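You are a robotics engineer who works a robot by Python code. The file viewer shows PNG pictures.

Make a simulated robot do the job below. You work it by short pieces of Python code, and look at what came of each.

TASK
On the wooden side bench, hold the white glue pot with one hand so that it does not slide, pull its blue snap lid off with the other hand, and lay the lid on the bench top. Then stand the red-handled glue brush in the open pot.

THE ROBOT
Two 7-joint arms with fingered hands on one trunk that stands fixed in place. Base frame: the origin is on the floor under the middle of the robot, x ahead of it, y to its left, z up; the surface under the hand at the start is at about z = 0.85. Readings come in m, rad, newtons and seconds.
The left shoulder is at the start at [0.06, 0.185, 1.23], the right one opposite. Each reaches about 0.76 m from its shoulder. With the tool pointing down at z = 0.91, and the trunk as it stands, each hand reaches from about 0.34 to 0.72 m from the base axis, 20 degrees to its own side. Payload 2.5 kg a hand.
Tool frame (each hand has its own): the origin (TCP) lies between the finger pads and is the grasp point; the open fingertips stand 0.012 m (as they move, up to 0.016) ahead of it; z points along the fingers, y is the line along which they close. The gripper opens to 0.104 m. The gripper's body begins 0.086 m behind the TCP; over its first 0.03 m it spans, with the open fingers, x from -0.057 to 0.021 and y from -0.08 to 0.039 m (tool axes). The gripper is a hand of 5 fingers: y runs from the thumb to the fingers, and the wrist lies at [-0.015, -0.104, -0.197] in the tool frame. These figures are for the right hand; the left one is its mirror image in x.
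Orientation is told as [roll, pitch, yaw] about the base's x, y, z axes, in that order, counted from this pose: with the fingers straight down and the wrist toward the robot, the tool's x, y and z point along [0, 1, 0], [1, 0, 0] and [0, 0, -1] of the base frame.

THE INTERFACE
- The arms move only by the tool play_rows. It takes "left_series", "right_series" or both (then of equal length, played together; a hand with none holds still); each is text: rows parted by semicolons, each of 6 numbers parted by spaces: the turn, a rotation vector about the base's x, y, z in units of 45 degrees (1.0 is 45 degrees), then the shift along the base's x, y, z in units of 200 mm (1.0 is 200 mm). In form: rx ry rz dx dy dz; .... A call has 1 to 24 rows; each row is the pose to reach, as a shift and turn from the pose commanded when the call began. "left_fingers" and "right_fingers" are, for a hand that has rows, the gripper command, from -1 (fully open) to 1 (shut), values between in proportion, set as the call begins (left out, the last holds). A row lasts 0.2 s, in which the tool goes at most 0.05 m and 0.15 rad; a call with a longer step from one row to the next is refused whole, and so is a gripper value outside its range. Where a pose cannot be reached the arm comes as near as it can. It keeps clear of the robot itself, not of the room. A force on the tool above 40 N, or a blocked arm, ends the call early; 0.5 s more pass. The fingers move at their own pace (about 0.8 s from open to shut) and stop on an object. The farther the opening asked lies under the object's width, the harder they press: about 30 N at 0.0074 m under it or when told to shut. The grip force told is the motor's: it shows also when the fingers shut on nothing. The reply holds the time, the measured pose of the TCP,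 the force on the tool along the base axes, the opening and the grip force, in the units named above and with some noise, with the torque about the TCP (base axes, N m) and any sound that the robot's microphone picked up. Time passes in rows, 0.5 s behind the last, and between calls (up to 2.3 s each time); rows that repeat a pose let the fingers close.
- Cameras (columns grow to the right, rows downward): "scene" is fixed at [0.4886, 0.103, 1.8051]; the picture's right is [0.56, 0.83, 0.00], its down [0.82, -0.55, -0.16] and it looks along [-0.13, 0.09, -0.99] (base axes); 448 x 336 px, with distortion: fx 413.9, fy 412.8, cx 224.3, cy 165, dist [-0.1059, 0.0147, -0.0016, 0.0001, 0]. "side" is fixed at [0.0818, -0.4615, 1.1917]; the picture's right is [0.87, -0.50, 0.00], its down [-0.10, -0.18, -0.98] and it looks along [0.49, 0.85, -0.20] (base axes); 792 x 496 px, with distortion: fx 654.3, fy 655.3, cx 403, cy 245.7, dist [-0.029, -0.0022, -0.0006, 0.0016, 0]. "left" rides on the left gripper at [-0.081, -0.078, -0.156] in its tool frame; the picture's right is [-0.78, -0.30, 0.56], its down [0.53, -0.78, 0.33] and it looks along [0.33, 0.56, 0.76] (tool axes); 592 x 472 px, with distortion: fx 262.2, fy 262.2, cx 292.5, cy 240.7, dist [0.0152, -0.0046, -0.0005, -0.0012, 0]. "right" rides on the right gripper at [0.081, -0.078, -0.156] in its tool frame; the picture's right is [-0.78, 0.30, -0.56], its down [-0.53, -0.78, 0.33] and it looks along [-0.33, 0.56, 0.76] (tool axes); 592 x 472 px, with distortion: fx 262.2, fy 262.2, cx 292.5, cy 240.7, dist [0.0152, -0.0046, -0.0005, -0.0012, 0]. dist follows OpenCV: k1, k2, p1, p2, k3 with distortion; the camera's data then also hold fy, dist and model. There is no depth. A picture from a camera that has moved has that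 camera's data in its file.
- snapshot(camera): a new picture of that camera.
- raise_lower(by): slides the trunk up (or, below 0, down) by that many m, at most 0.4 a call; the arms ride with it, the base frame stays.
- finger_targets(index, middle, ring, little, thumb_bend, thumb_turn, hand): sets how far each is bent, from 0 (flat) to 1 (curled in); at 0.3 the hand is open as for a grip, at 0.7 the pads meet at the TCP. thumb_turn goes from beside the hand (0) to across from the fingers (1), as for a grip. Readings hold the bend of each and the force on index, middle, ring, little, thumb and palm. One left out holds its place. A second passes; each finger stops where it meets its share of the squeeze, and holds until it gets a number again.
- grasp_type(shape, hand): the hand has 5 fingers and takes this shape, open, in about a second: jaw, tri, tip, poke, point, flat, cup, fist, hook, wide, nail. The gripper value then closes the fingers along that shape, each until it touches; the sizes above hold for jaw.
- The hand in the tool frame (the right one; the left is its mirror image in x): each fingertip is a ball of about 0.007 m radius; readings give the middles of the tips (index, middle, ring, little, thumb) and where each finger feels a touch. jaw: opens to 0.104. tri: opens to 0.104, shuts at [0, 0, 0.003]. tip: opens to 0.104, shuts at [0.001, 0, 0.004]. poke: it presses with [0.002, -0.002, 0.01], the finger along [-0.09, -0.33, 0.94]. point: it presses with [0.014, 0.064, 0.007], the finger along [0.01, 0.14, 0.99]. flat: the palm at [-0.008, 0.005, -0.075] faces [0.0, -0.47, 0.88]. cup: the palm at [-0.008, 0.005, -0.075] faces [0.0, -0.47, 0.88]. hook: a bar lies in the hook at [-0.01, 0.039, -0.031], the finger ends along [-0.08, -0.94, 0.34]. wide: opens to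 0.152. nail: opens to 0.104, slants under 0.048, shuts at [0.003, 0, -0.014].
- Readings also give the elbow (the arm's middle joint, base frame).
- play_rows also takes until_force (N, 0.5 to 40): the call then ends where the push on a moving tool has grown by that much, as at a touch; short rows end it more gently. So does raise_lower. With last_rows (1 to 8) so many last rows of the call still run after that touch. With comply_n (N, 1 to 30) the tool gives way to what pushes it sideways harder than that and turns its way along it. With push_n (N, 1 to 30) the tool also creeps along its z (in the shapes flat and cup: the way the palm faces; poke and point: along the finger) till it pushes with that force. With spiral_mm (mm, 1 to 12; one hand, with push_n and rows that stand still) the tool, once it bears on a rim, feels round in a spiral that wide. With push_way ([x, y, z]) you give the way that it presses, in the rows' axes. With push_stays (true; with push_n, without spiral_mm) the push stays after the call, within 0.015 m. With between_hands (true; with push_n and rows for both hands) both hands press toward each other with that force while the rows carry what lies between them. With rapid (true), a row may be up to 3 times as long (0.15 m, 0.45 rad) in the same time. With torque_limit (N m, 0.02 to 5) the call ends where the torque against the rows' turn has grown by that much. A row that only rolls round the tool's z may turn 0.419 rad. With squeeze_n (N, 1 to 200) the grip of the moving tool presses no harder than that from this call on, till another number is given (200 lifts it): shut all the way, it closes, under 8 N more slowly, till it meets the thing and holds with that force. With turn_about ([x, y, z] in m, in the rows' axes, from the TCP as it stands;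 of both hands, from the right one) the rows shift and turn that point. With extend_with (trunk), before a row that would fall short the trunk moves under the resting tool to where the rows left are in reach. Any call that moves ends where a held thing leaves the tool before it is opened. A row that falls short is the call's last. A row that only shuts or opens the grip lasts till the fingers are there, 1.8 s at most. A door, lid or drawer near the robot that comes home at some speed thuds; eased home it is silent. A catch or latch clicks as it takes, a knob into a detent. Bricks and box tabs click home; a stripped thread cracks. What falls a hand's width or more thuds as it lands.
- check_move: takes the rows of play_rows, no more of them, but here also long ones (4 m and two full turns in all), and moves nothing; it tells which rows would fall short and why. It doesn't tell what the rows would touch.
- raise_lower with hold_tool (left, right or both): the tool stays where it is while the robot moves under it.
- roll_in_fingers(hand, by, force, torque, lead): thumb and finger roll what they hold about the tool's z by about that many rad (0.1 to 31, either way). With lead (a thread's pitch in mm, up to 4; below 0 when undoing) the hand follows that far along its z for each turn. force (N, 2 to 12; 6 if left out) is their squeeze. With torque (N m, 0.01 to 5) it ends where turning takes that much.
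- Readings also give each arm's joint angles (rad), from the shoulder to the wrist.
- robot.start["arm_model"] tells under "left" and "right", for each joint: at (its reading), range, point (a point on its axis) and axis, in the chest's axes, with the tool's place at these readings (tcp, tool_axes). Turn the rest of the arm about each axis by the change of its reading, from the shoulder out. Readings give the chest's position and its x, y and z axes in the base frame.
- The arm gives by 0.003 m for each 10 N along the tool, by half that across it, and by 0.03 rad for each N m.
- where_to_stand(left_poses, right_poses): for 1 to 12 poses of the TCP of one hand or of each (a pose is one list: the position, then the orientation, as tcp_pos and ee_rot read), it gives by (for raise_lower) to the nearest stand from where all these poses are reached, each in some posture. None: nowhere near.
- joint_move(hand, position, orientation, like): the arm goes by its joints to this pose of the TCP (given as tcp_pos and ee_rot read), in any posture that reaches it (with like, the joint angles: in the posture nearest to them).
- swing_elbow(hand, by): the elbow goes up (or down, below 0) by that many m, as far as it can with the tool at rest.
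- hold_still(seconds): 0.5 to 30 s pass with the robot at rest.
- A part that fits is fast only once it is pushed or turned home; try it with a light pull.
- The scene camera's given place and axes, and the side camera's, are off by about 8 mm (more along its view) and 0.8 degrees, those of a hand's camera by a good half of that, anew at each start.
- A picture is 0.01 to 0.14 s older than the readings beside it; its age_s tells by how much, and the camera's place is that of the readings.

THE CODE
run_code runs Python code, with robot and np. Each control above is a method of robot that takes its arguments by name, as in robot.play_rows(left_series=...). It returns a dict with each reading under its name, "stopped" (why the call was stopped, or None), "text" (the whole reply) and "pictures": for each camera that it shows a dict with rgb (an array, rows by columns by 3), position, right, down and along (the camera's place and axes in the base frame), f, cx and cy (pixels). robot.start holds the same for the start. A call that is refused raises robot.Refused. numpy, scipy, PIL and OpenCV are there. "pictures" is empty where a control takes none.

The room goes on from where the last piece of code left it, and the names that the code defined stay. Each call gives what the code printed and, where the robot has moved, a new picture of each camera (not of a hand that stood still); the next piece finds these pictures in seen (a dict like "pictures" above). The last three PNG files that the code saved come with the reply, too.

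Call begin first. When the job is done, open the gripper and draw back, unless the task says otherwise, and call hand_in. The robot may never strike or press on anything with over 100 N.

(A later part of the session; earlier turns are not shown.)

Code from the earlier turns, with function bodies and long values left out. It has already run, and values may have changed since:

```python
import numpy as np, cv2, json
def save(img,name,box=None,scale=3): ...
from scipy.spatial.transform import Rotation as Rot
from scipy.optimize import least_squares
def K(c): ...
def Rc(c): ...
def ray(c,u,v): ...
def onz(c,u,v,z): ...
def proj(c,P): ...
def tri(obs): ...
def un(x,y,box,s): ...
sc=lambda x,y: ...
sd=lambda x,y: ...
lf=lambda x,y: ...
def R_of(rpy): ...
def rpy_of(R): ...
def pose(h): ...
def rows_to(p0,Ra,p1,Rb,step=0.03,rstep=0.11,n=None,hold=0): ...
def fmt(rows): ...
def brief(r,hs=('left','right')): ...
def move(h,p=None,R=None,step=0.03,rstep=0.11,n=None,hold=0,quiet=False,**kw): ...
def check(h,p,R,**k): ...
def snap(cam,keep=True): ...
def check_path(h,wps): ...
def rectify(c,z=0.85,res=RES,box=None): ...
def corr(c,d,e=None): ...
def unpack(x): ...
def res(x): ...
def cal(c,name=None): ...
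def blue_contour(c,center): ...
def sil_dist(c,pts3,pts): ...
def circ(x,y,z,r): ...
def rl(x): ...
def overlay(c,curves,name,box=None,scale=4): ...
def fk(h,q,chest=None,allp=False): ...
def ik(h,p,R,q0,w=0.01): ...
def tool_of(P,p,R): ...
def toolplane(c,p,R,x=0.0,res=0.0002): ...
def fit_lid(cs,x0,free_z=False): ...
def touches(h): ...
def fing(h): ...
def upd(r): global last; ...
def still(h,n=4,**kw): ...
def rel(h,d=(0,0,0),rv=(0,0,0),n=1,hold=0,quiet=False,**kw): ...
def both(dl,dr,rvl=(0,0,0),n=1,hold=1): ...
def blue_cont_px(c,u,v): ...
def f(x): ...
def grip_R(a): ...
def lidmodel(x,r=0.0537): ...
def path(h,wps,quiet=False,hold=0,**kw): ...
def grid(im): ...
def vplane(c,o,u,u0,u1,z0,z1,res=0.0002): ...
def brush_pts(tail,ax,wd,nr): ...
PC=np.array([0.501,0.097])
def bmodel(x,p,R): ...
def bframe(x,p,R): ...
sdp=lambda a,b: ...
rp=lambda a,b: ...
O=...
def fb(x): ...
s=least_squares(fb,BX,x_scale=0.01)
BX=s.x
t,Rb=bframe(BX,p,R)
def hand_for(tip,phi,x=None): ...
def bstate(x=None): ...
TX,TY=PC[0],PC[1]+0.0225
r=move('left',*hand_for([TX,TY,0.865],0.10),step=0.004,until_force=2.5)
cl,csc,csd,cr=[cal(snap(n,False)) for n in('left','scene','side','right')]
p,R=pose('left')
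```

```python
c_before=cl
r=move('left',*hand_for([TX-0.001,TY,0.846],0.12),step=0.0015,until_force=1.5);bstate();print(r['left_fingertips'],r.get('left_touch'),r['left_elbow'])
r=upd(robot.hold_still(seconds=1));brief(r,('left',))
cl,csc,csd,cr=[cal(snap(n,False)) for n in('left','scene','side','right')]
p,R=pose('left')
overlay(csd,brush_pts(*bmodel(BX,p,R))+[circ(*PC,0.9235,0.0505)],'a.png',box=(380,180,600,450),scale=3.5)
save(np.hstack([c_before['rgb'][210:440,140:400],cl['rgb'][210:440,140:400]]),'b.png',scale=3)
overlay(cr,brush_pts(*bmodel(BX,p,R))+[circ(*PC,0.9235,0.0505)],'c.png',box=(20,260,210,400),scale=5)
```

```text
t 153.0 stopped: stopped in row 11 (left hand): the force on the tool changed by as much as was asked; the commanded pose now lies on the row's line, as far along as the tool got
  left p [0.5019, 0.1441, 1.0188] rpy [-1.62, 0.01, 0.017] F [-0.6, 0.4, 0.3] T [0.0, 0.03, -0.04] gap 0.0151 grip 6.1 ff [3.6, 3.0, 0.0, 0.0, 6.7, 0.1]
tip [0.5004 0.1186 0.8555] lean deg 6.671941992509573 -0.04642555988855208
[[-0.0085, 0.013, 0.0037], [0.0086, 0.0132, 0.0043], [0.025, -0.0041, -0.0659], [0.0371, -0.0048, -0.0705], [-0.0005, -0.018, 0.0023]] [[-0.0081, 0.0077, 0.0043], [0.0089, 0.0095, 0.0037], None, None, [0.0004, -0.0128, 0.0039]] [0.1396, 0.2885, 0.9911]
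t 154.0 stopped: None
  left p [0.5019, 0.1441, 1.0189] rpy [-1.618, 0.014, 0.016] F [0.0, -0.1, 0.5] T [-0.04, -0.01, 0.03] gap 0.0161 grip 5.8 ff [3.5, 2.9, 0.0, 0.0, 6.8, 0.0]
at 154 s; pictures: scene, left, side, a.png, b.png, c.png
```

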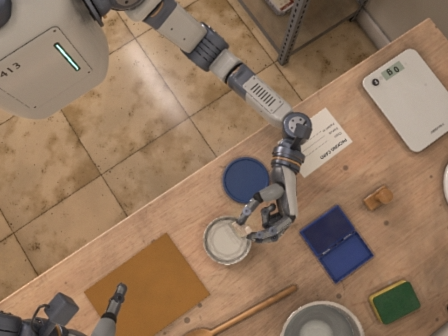

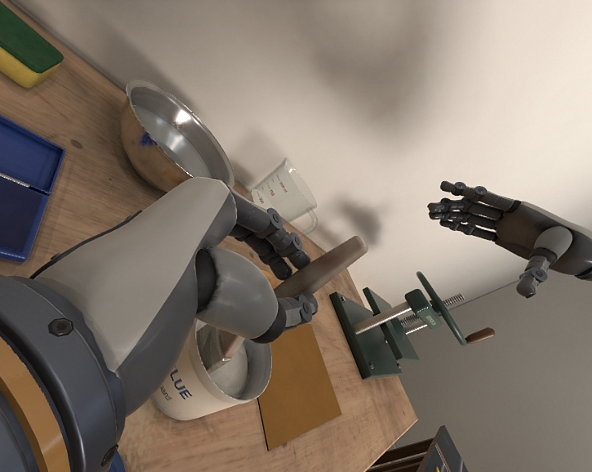

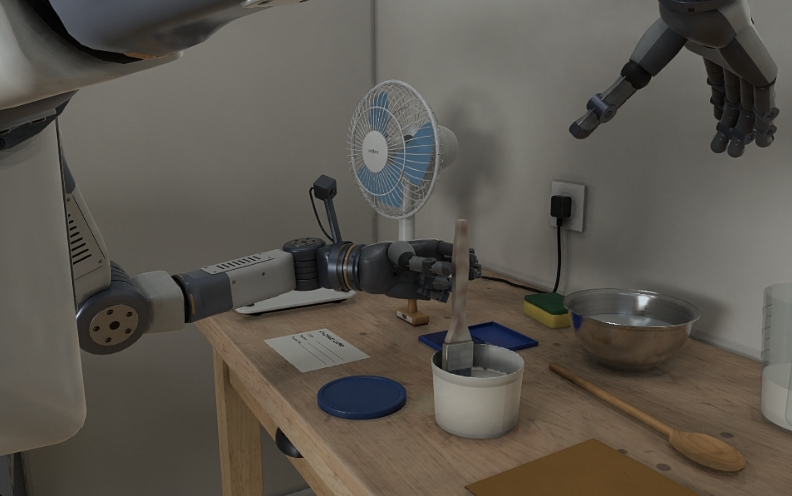

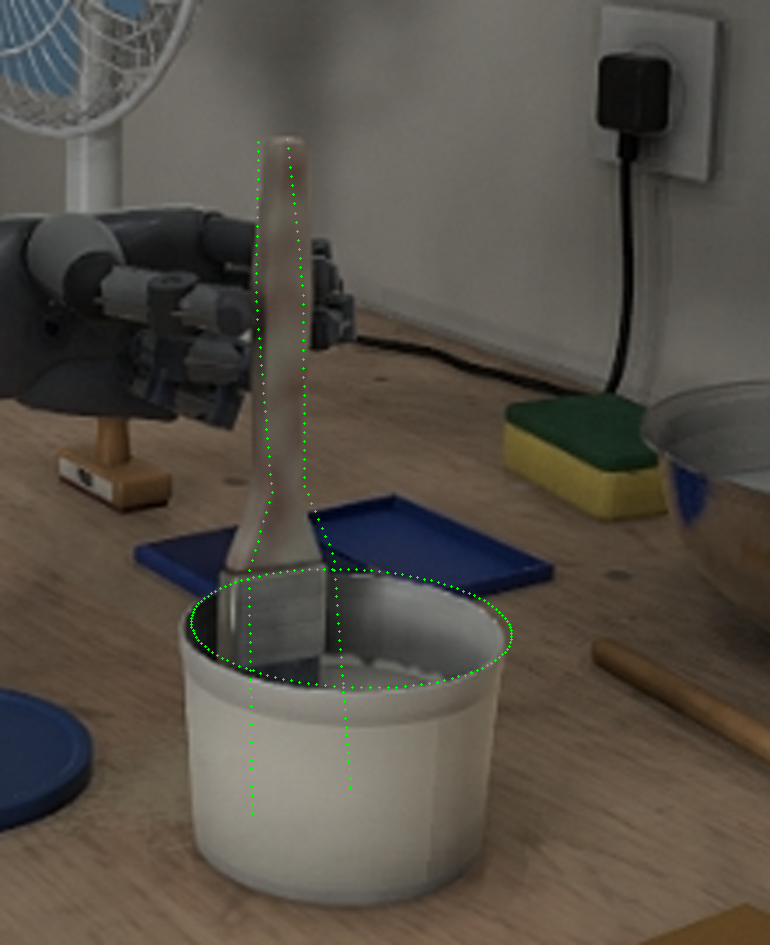

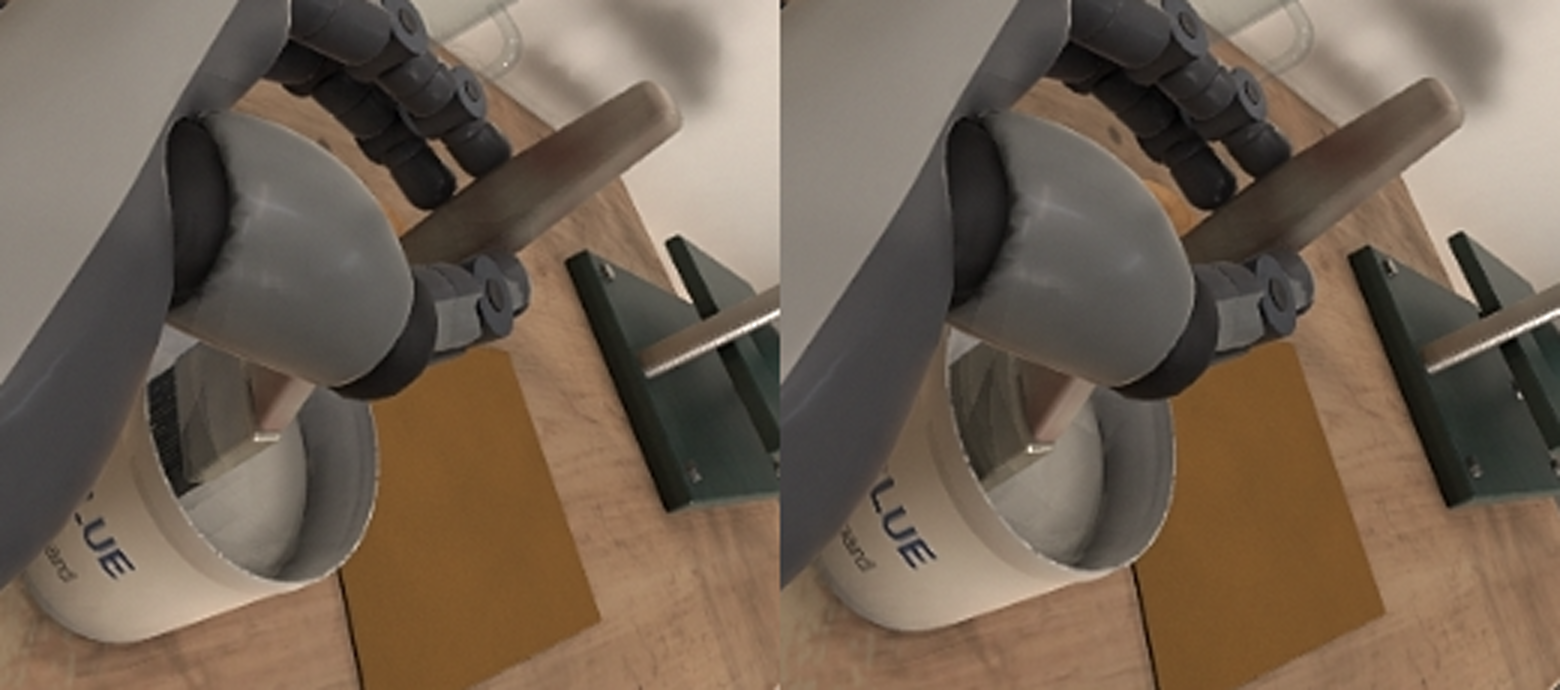

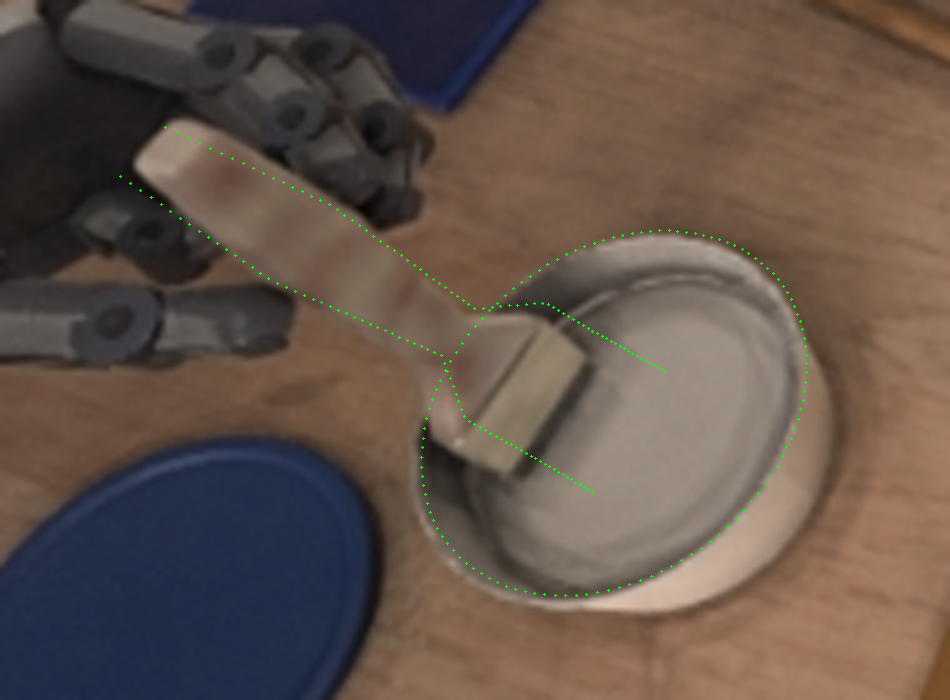

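```python
sdp=lambda a,b:un(a,b,(380,180),3.5); rp=lambda a,b:un(a,b,(20,260),5)
O=[(csd,[0,0,0],sdp(287,140)),(csd,[.139,-.018,.006],sdp(235,571)),(csd,[.139,.018,.006],sdp(325,565)),(csd,[.171,.018,.006],sdp(324,655)),
   (cr,[0,0,0],rp(165,148)),(cr,[.139,-.018,.006],rp(462,437)),(cr,[.139,.018,.006],rp(548,328)),(cr,[.171,-.018,.006],rp(508,472)),(cr,[.171,.018,.006],rp(587,357))]
BX0=BX.copy()
def fb(x):
    t,Rb=bframe(x,p,R); return np.concatenate([proj(c,t+Rb@np.array(q))[0]-uv for c,q,uv in O]+[(x[:3]-BX0[:3])/0.001])
s=least_squares(fb,BX,x_scale=0.01);BX=s.x;print(BX0,BX,np.round(s.fun,1));bstate()
def fit_pot(cams,x0):
    best=None
    Gs=[cv2.GaussianBlur(cv2.cvtColor(c['rgb'],cv2.COLOR_RGB2GRAY).astype('f4'),(0,0),0.5) for c in cams]
    for dx in np.arange(-0.006,0.0061,0.0005):
        for dy in np.arange(-0.006,0.0061,0.0005):
            sc_=0
            for c,Gi in zip(cams,Gs):
                def samp(r):
                    uv=proj(c,circ(x0[0]+dx,x0[1]+dy,0.9235,r)).astype('f4'); return cv2.remap(Gi,uv[None,:,0],uv[None,:,1],cv2.INTER_LINEAR)[0]
                sc_+=np.clip(samp(0.0505)-samp(0.0465),-30,30).mean()+np.clip(samp(0.0505)-samp(0.0545),-30,30).mean()
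            if best is None or sc_>best[0]: best=(sc_,x0[0]+dx,x0[1]+dy)
    return np.array(best[1:])
print(fit_pot([csc],PC),fit_pot([cr],PC),fit_pot([csc,cr,csd],PC))
PCn=fit_pot([csc,cr,csd],PC)
overlay(csd,brush_pts(*bmodel(BX,p,R))+[circ(*PCn,0.9235,0.0505)],'a.png',box=(380,180,600,450),scale=3.5)
overlay(cl,brush_pts(*bmodel(BX,p,R))+[circ(*PCn,0.9235,0.0505)],'b.png',box=(140,210,400,440),scale=4)
```

```text
[ 0.0018 -0.0017  0.0065  0.019  -0.0672  0.0094] [ 0.0018 -0.0022  0.007   0.028  -0.0196 -0.0454] [-0.6  0.2  0.5  1.1  0.9 -0.8  0.3  0.4  0.3 -0.7 -1.3  1.1 -0.6 -1.6 -0.2  0.4  0.1 -0.   0.  -0.5  0.5]
tip [0.4903 0.1261 0.8551] lean deg 3.8430563902971775 3.3566389529188667
[0.4985 0.0995] [0.498  0.0965] [0.4975 0.097 ]
at 154 s; pictures: a.png, b.png
```

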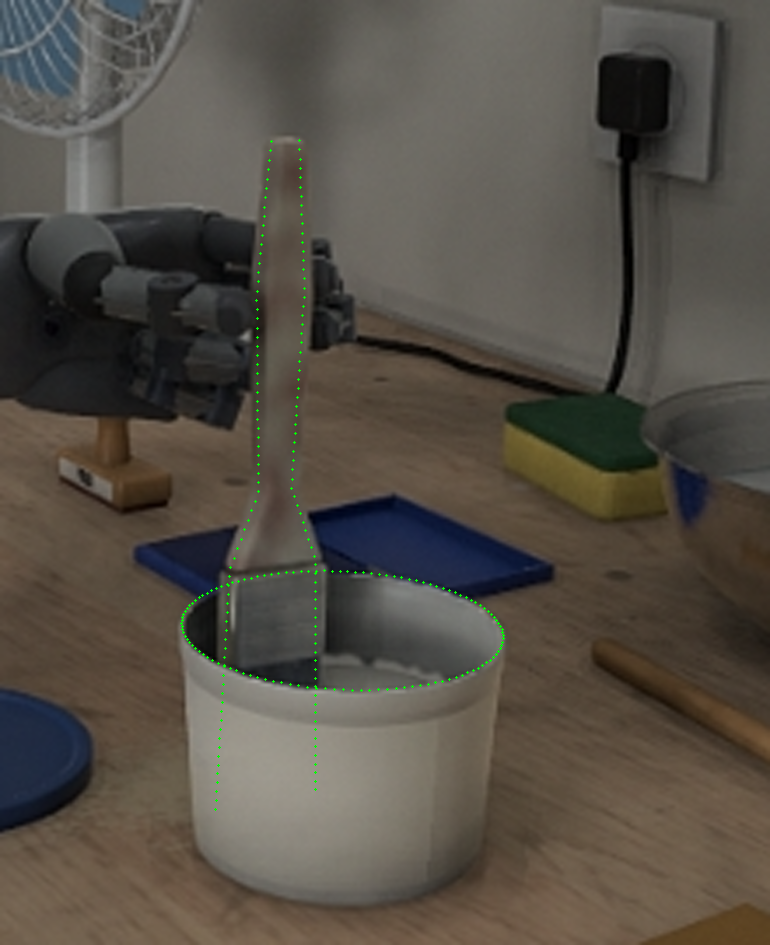

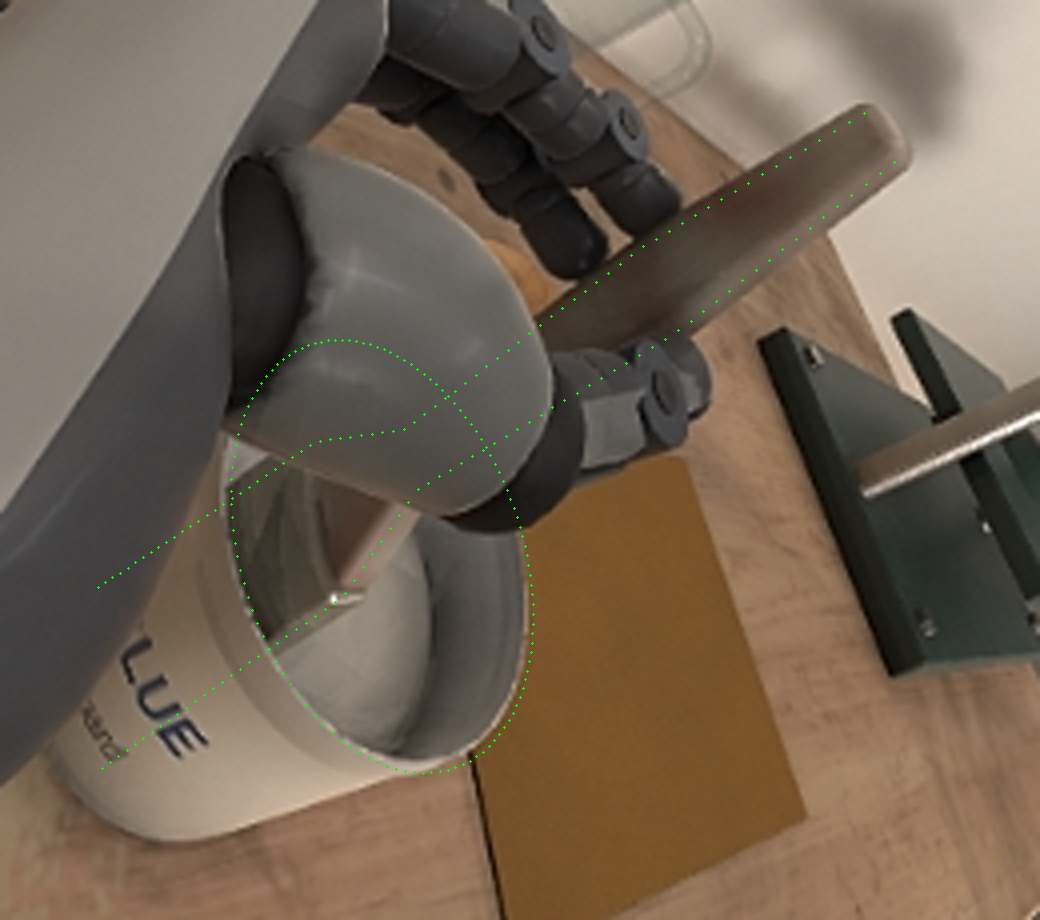

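```python
PC=np.array([0.498,0.0977])
r=rel('left',(0,0,0.004),n=3,hold=1,quiet=True);bstate()
TX,TY=PC[0],PC[1]+0.021
r=path('left',[hand_for([TX,TY,0.859],0.14)+(8,)],hold=2);bstate();print(r['left_fingertips'],r.get('left_touch'))
cl,csc,csd,cr=[cal(snap(n,False)) for n in('left','scene','side','right')]
p,R=pose('left');PCn=fit_pot([csc,cr,csd],PC);print(PCn)
overlay(csd,brush_pts(*bmodel(BX,p,R))+[circ(*PCn,0.9235,0.0505)],'a.png',box=(380,180,600,450),scale=3.5)
overlay(cl,brush_pts(*bmodel(BX,p,R))+[circ(*PCn,0.9235,0.0505)],'b.png',box=(140,210,400,440),scale=4)
overlay(cr,brush_pts(*bmodel(BX,p,R))+[circ(*PCn,0.9235,0.0505)],'c.png',box=(20,260,210,400),scale=5)
```

```text
tip [0.4895 0.1257 0.8584] lean deg 3.8430563902971775 3.3566389529188667
t 157.3 stopped: None
  left p [0.5014, 0.1479, 1.021] rpy [-1.696, -0.038, 0.035] F [-0.4, -0.3, -1.0] T [0.01, 0.03, -0.04] gap 0.0146 grip 6.0 ff [3.5, 3.0, 0.0, 0.1, 6.5, 0.1]
tip [0.499  0.1173 0.8587] lean deg 8.264396350261787 0.17461065613953147
[[-0.0082, 0.0138, 0.0039], [0.0086, 0.0151, 0.0048], [0.025, -0.0041, -0.0659], [0.0371, -0.0048, -0.0705], [-0.0003, -0.0181, 0.0027]] [[-0.0077, 0.0077, 0.004], [0.009, 0.0092, 0.0041], None, None, [0.0012, -0.0127, 0.0031]]
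[0.5    0.0982]
at 157 s; pictures: scene, left, side, a.png, b.png, c.png
```

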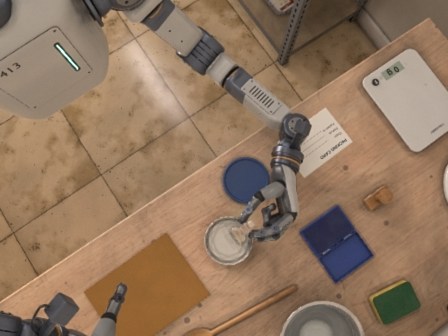

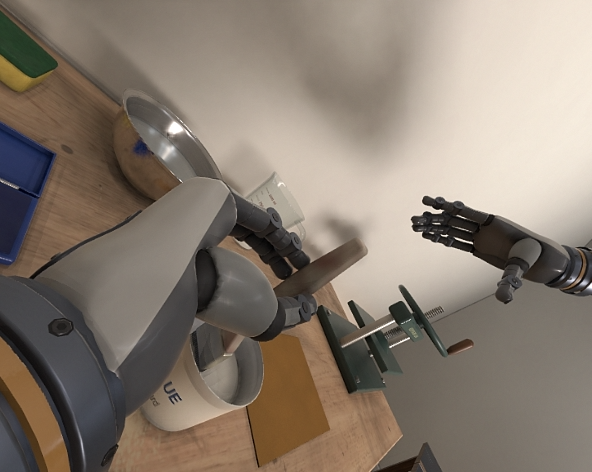

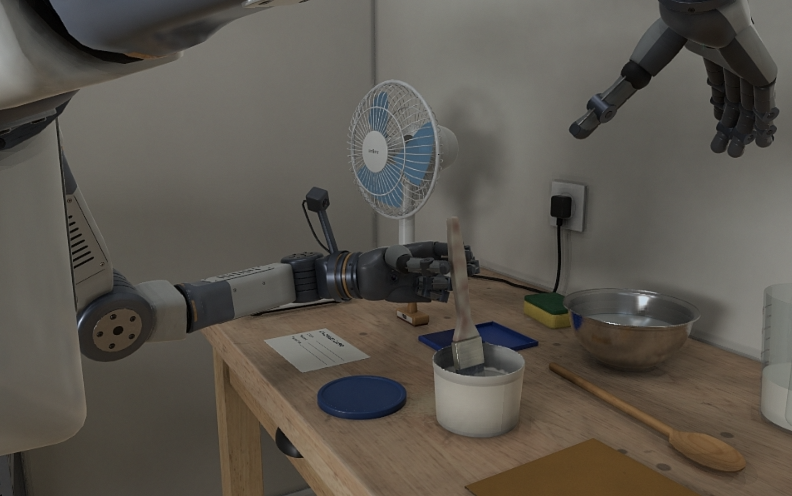

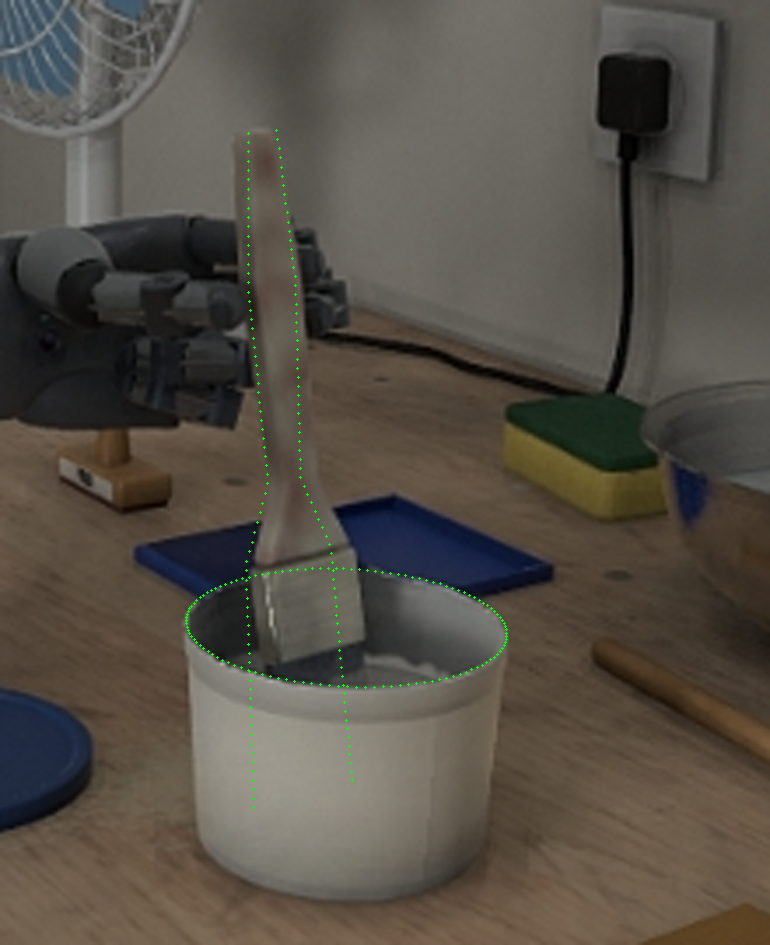

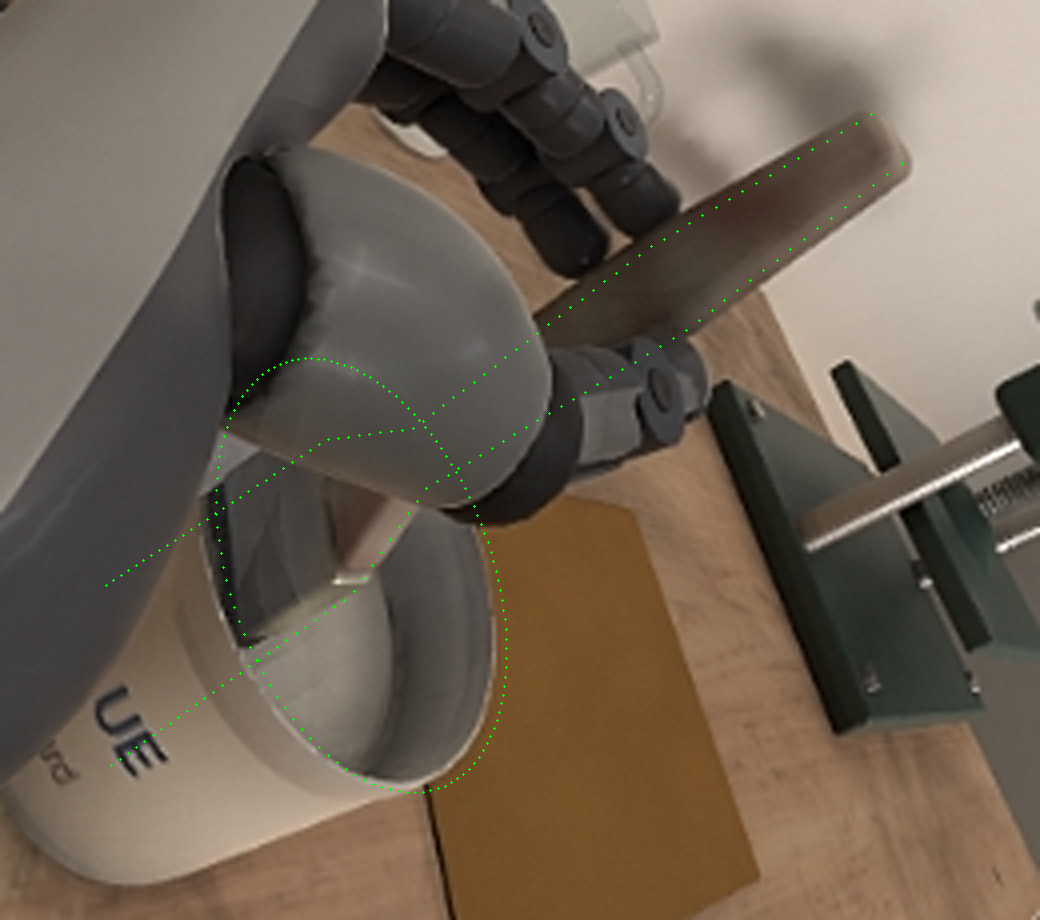

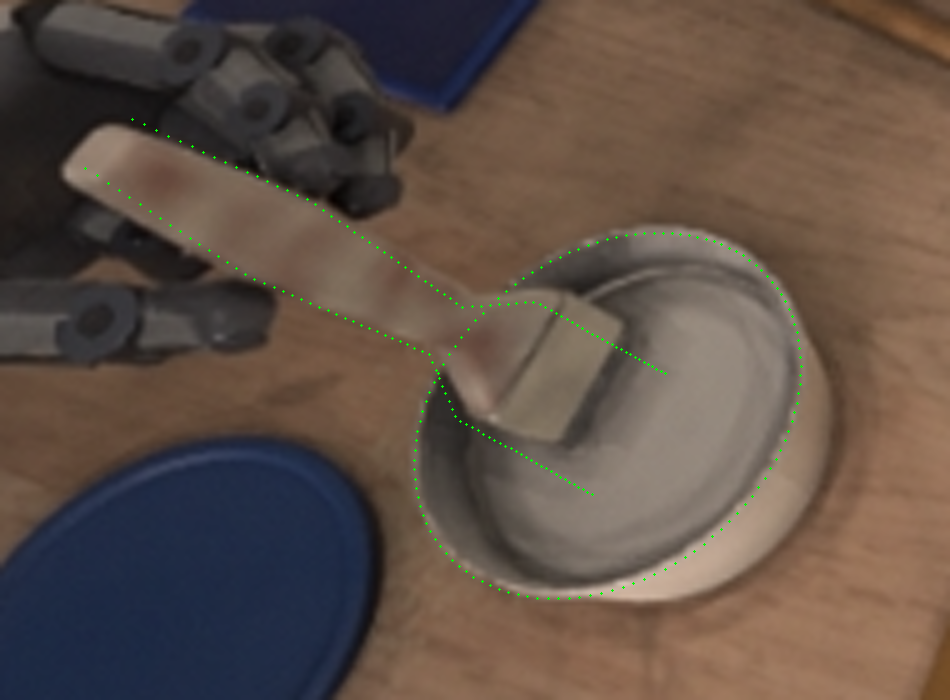

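```python
O=[(csd,[0,0,0],sdp(256,133)),(csd,[.139,-.018,.006],sdp(266,566)),(csd,[.139,.018,.006],sdp(356,546)),(csd,[.171,.018,.006],sdp(365,638)),(csd,[.171,-.018,.006],sdp(277,662)),
   (cr,[0,0,0],rp(95,155)),(cr,[.139,-.018,.006],rp(497,417)),(cr,[.139,.018,.006],rp(572,297)),(cr,[.171,-.018,.006],rp(556,443)),(cr,[.171,.018,.006],rp(622,325))]
BX1=BX.copy()
s=least_squares(fb,BX,x_scale=0.01);BX=s.x;print(BX0,BX1,BX,np.round(s.fun,1));bstate()
t,Rb=bframe(BX,p,R);print(Rb)
print(fit_pot([csc],PC),fit_pot([cr],PC),fit_pot([cl],PC))
save(csd['rgb'],'a.png',box=(425,320,535,445),scale=8)
save(cr['rgb'],'b.png',box=(95,295,195,390),scale=10)
save(cl['rgb'],'c.png',box=(135,305,275,440),scale=7)
```

```text
[ 0.0018 -0.0017  0.0065  0.019  -0.0672  0.0094] [ 0.0018 -0.0022  0.007   0.028  -0.0196 -0.0454] [ 0.0017 -0.0021  0.0072  0.0054 -0.0436 -0.0046] [-0.4 -0.4  0.5  0.7 -0.  -0.3  0.3  0.5  0.4  1.   0.  -0.7 -1.4  0.3 -0.9 -0.9 -0.2  0.1  0.4 -0.1 -0.1 -0.4  0.8]
tip [0.5059 0.1133 0.8595] lean deg 9.598577877817526 -2.2114682332824875
[[ 0.0386  0.999   0.0228]
 [-0.1667  0.029  -0.9856]
 [-0.9852  0.0342  0.1677]]
[0.501  0.1012] [0.5005 0.0982] [0.5015 0.1032]
at 157 s; pictures: a.png, b.png, c.png
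```

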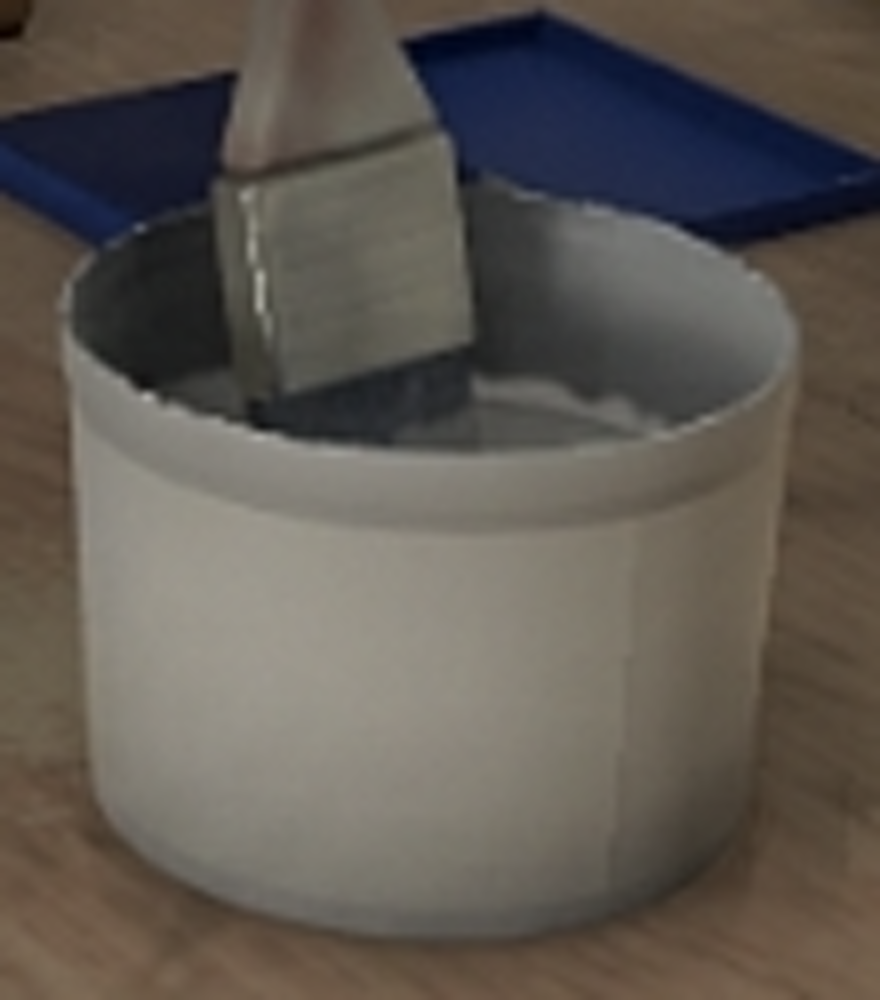

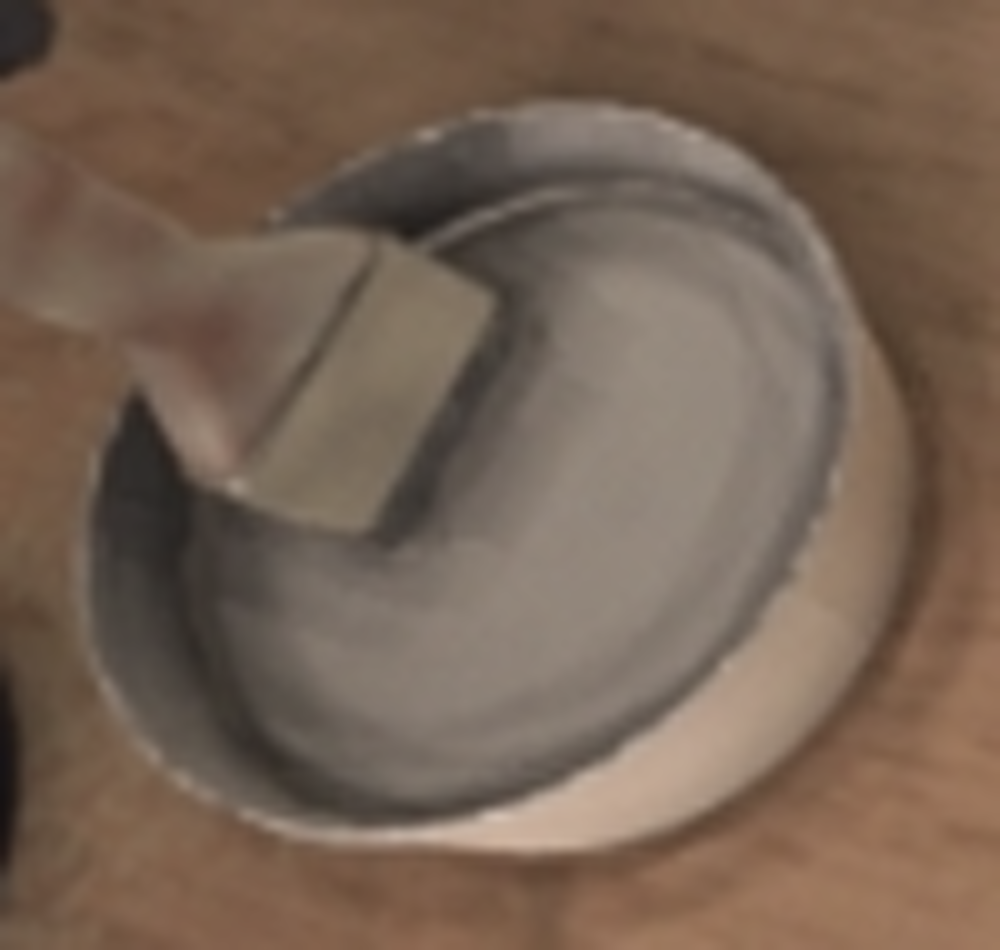

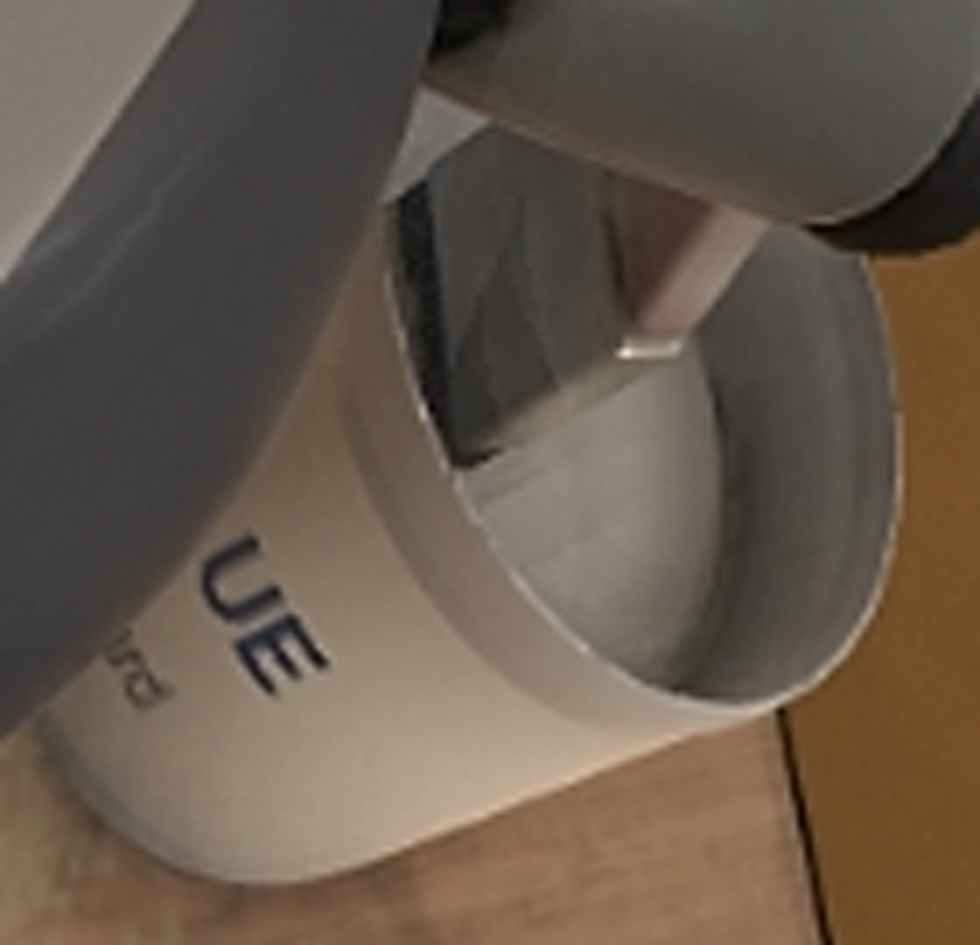

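```python
prev=(cl,csd,cr)
ims=[];ims2=[]
for i in range(3):
    r=upd(robot.hold_still(seconds=1.5));print(r['left_contact_force'],r['left_ft_torque'],r['left_finger forces'],r.get('heard'))
    cl,csc,csd,cr=[cal(snap(n,False)) for n in('left','scene','side','right')]
    print(fit_pot([csc],[0.5,0.1]),fit_pot([cr],[0.5,0.1]))
    ims.append(csd['rgb'][210:445,425:535]);ims2.append(cl['rgb'][305:440,135:275])
save(np.hstack([prev[1]['rgb'][210:445,425:535]]+ims),'a.png',scale=3.5)
save(np.hstack([prev[0]['rgb'][305:440,135:275]]+ims2),'b.png',scale=3)
```

```text
[0.4, -0.7, -1.1] [-0.02, 0.05, 0.01] [3.8, 3.3, 0.0, 0.0, 7.0, 0.0] None
[0.501 0.101] [0.5005 0.098 ]
[-0.2, 0.9, -0.2] [-0.01, 0.03, 0.01] [3.8, 3.3, 0.1, 0.0, 7.0, 0.0] None
[0.501 0.101] [0.5005 0.098 ]
[0.1, 0.6, -0.2] [0.04, 0.01, 0.01] [3.9, 3.1, 0.0, 0.1, 7.1, 0.0] None
[0.501 0.101] [0.5005 0.098 ]
at 162 s; pictures: scene, side, a.png, b.png
```

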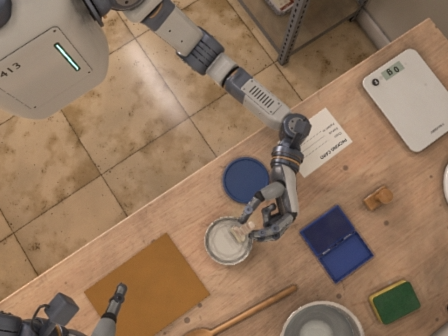

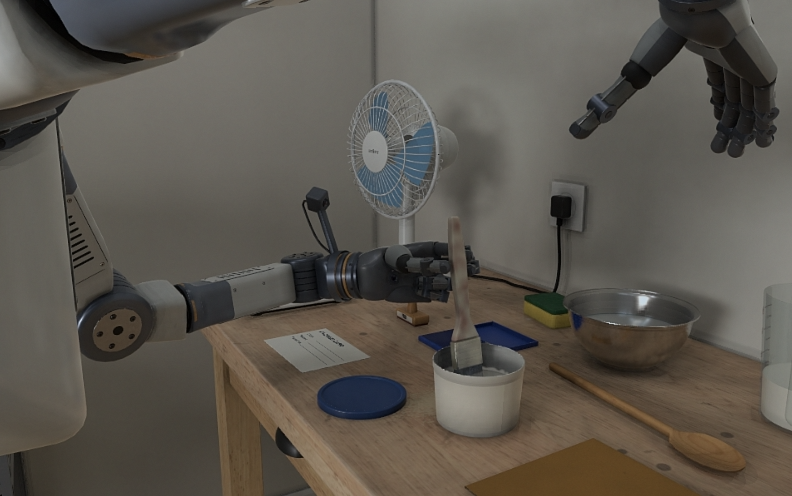

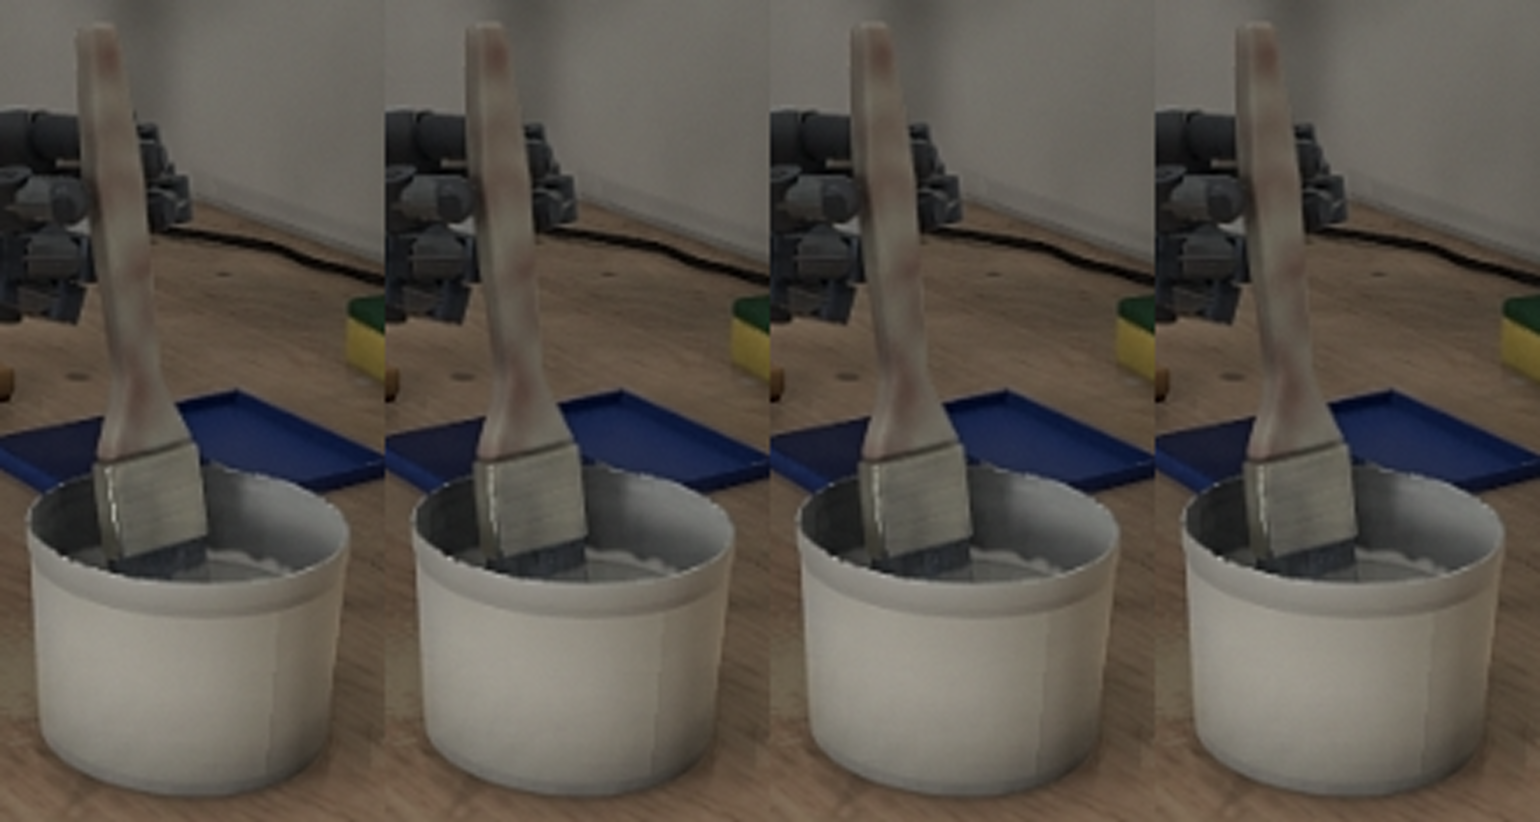

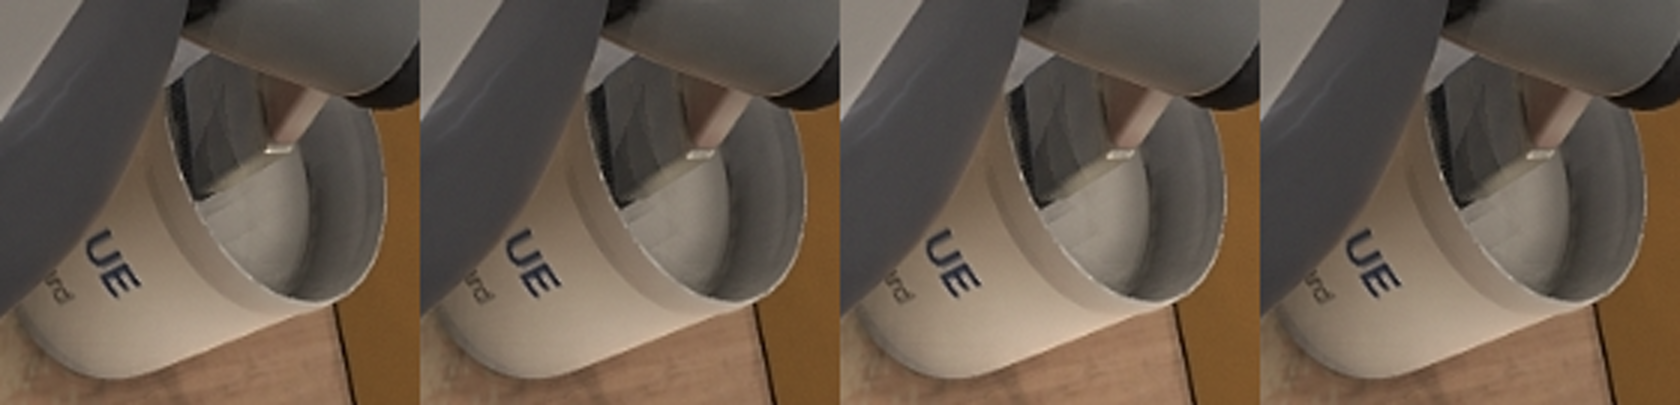

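```python
PC=np.array([0.501,0.100])
BX[5]-=0.012; BX[4]+=0.005; bstate()
r=path('left',[hand_for([PC[0]+0.001,PC[1]+0.019,0.857],0.22)+(20,)],hold=3);bstate();print(r['left_fingertips'])
r=upd(robot.hold_still(seconds=1.5));print(r['left_contact_force'],r['left_ft_torque'])
def look():
    global cl,csc,csd,cr,p,R,PCn
    cl,csc,csd,cr=[cal(snap(n,False)) for n in('left','scene','side','right')]
    p,R=pose('left');PCn=fit_pot([csc],PC);print('pot',PCn,fit_pot([cr],PC))
look()
overlay(csd,brush_pts(*bmodel(BX,p,R)),'a.png',box=(380,180,600,450),scale=3.5)
save(cl['rgb'],'b.png',box=(120,210,400,460),scale=4)
overlay(cr,brush_pts(*bmodel(BX,p,R)),'c.png',box=(10,260,200,400),scale=5)
```

```text
tip [0.5037 0.1141 0.8592] lean deg 9.28141388819324 -1.4403639938473267
t 166.6 stopped: None
  left p [0.5044, 0.1619, 1.0173] rpy [-1.749, -0.017, 0.013] F [0.2, -0.6, -0.4] T [0.01, 0.03, 0.0] gap 0.0158 grip 6.0 ff [2.8, 3.7, 0.0, 0.0, 6.5, 0.0]
tip [0.5028 0.1194 0.8577] lean deg 12.41700641956648 -0.1540874742845518
[[-0.0091, 0.0141, 0.0035], [0.0086, 0.0151, 0.0048], [0.025, -0.0041, -0.0659], [0.0371, -0.0048, -0.0705], [-0.0003, -0.0181, 0.0027]]
[-0.2, 0.1, -0.8] [-0.04, -0.05, 0.01]
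pot [0.501  0.1015] [0.5005 0.098 ]
at 168 s; pictures: scene, left, side, a.png, b.png, c.png
```

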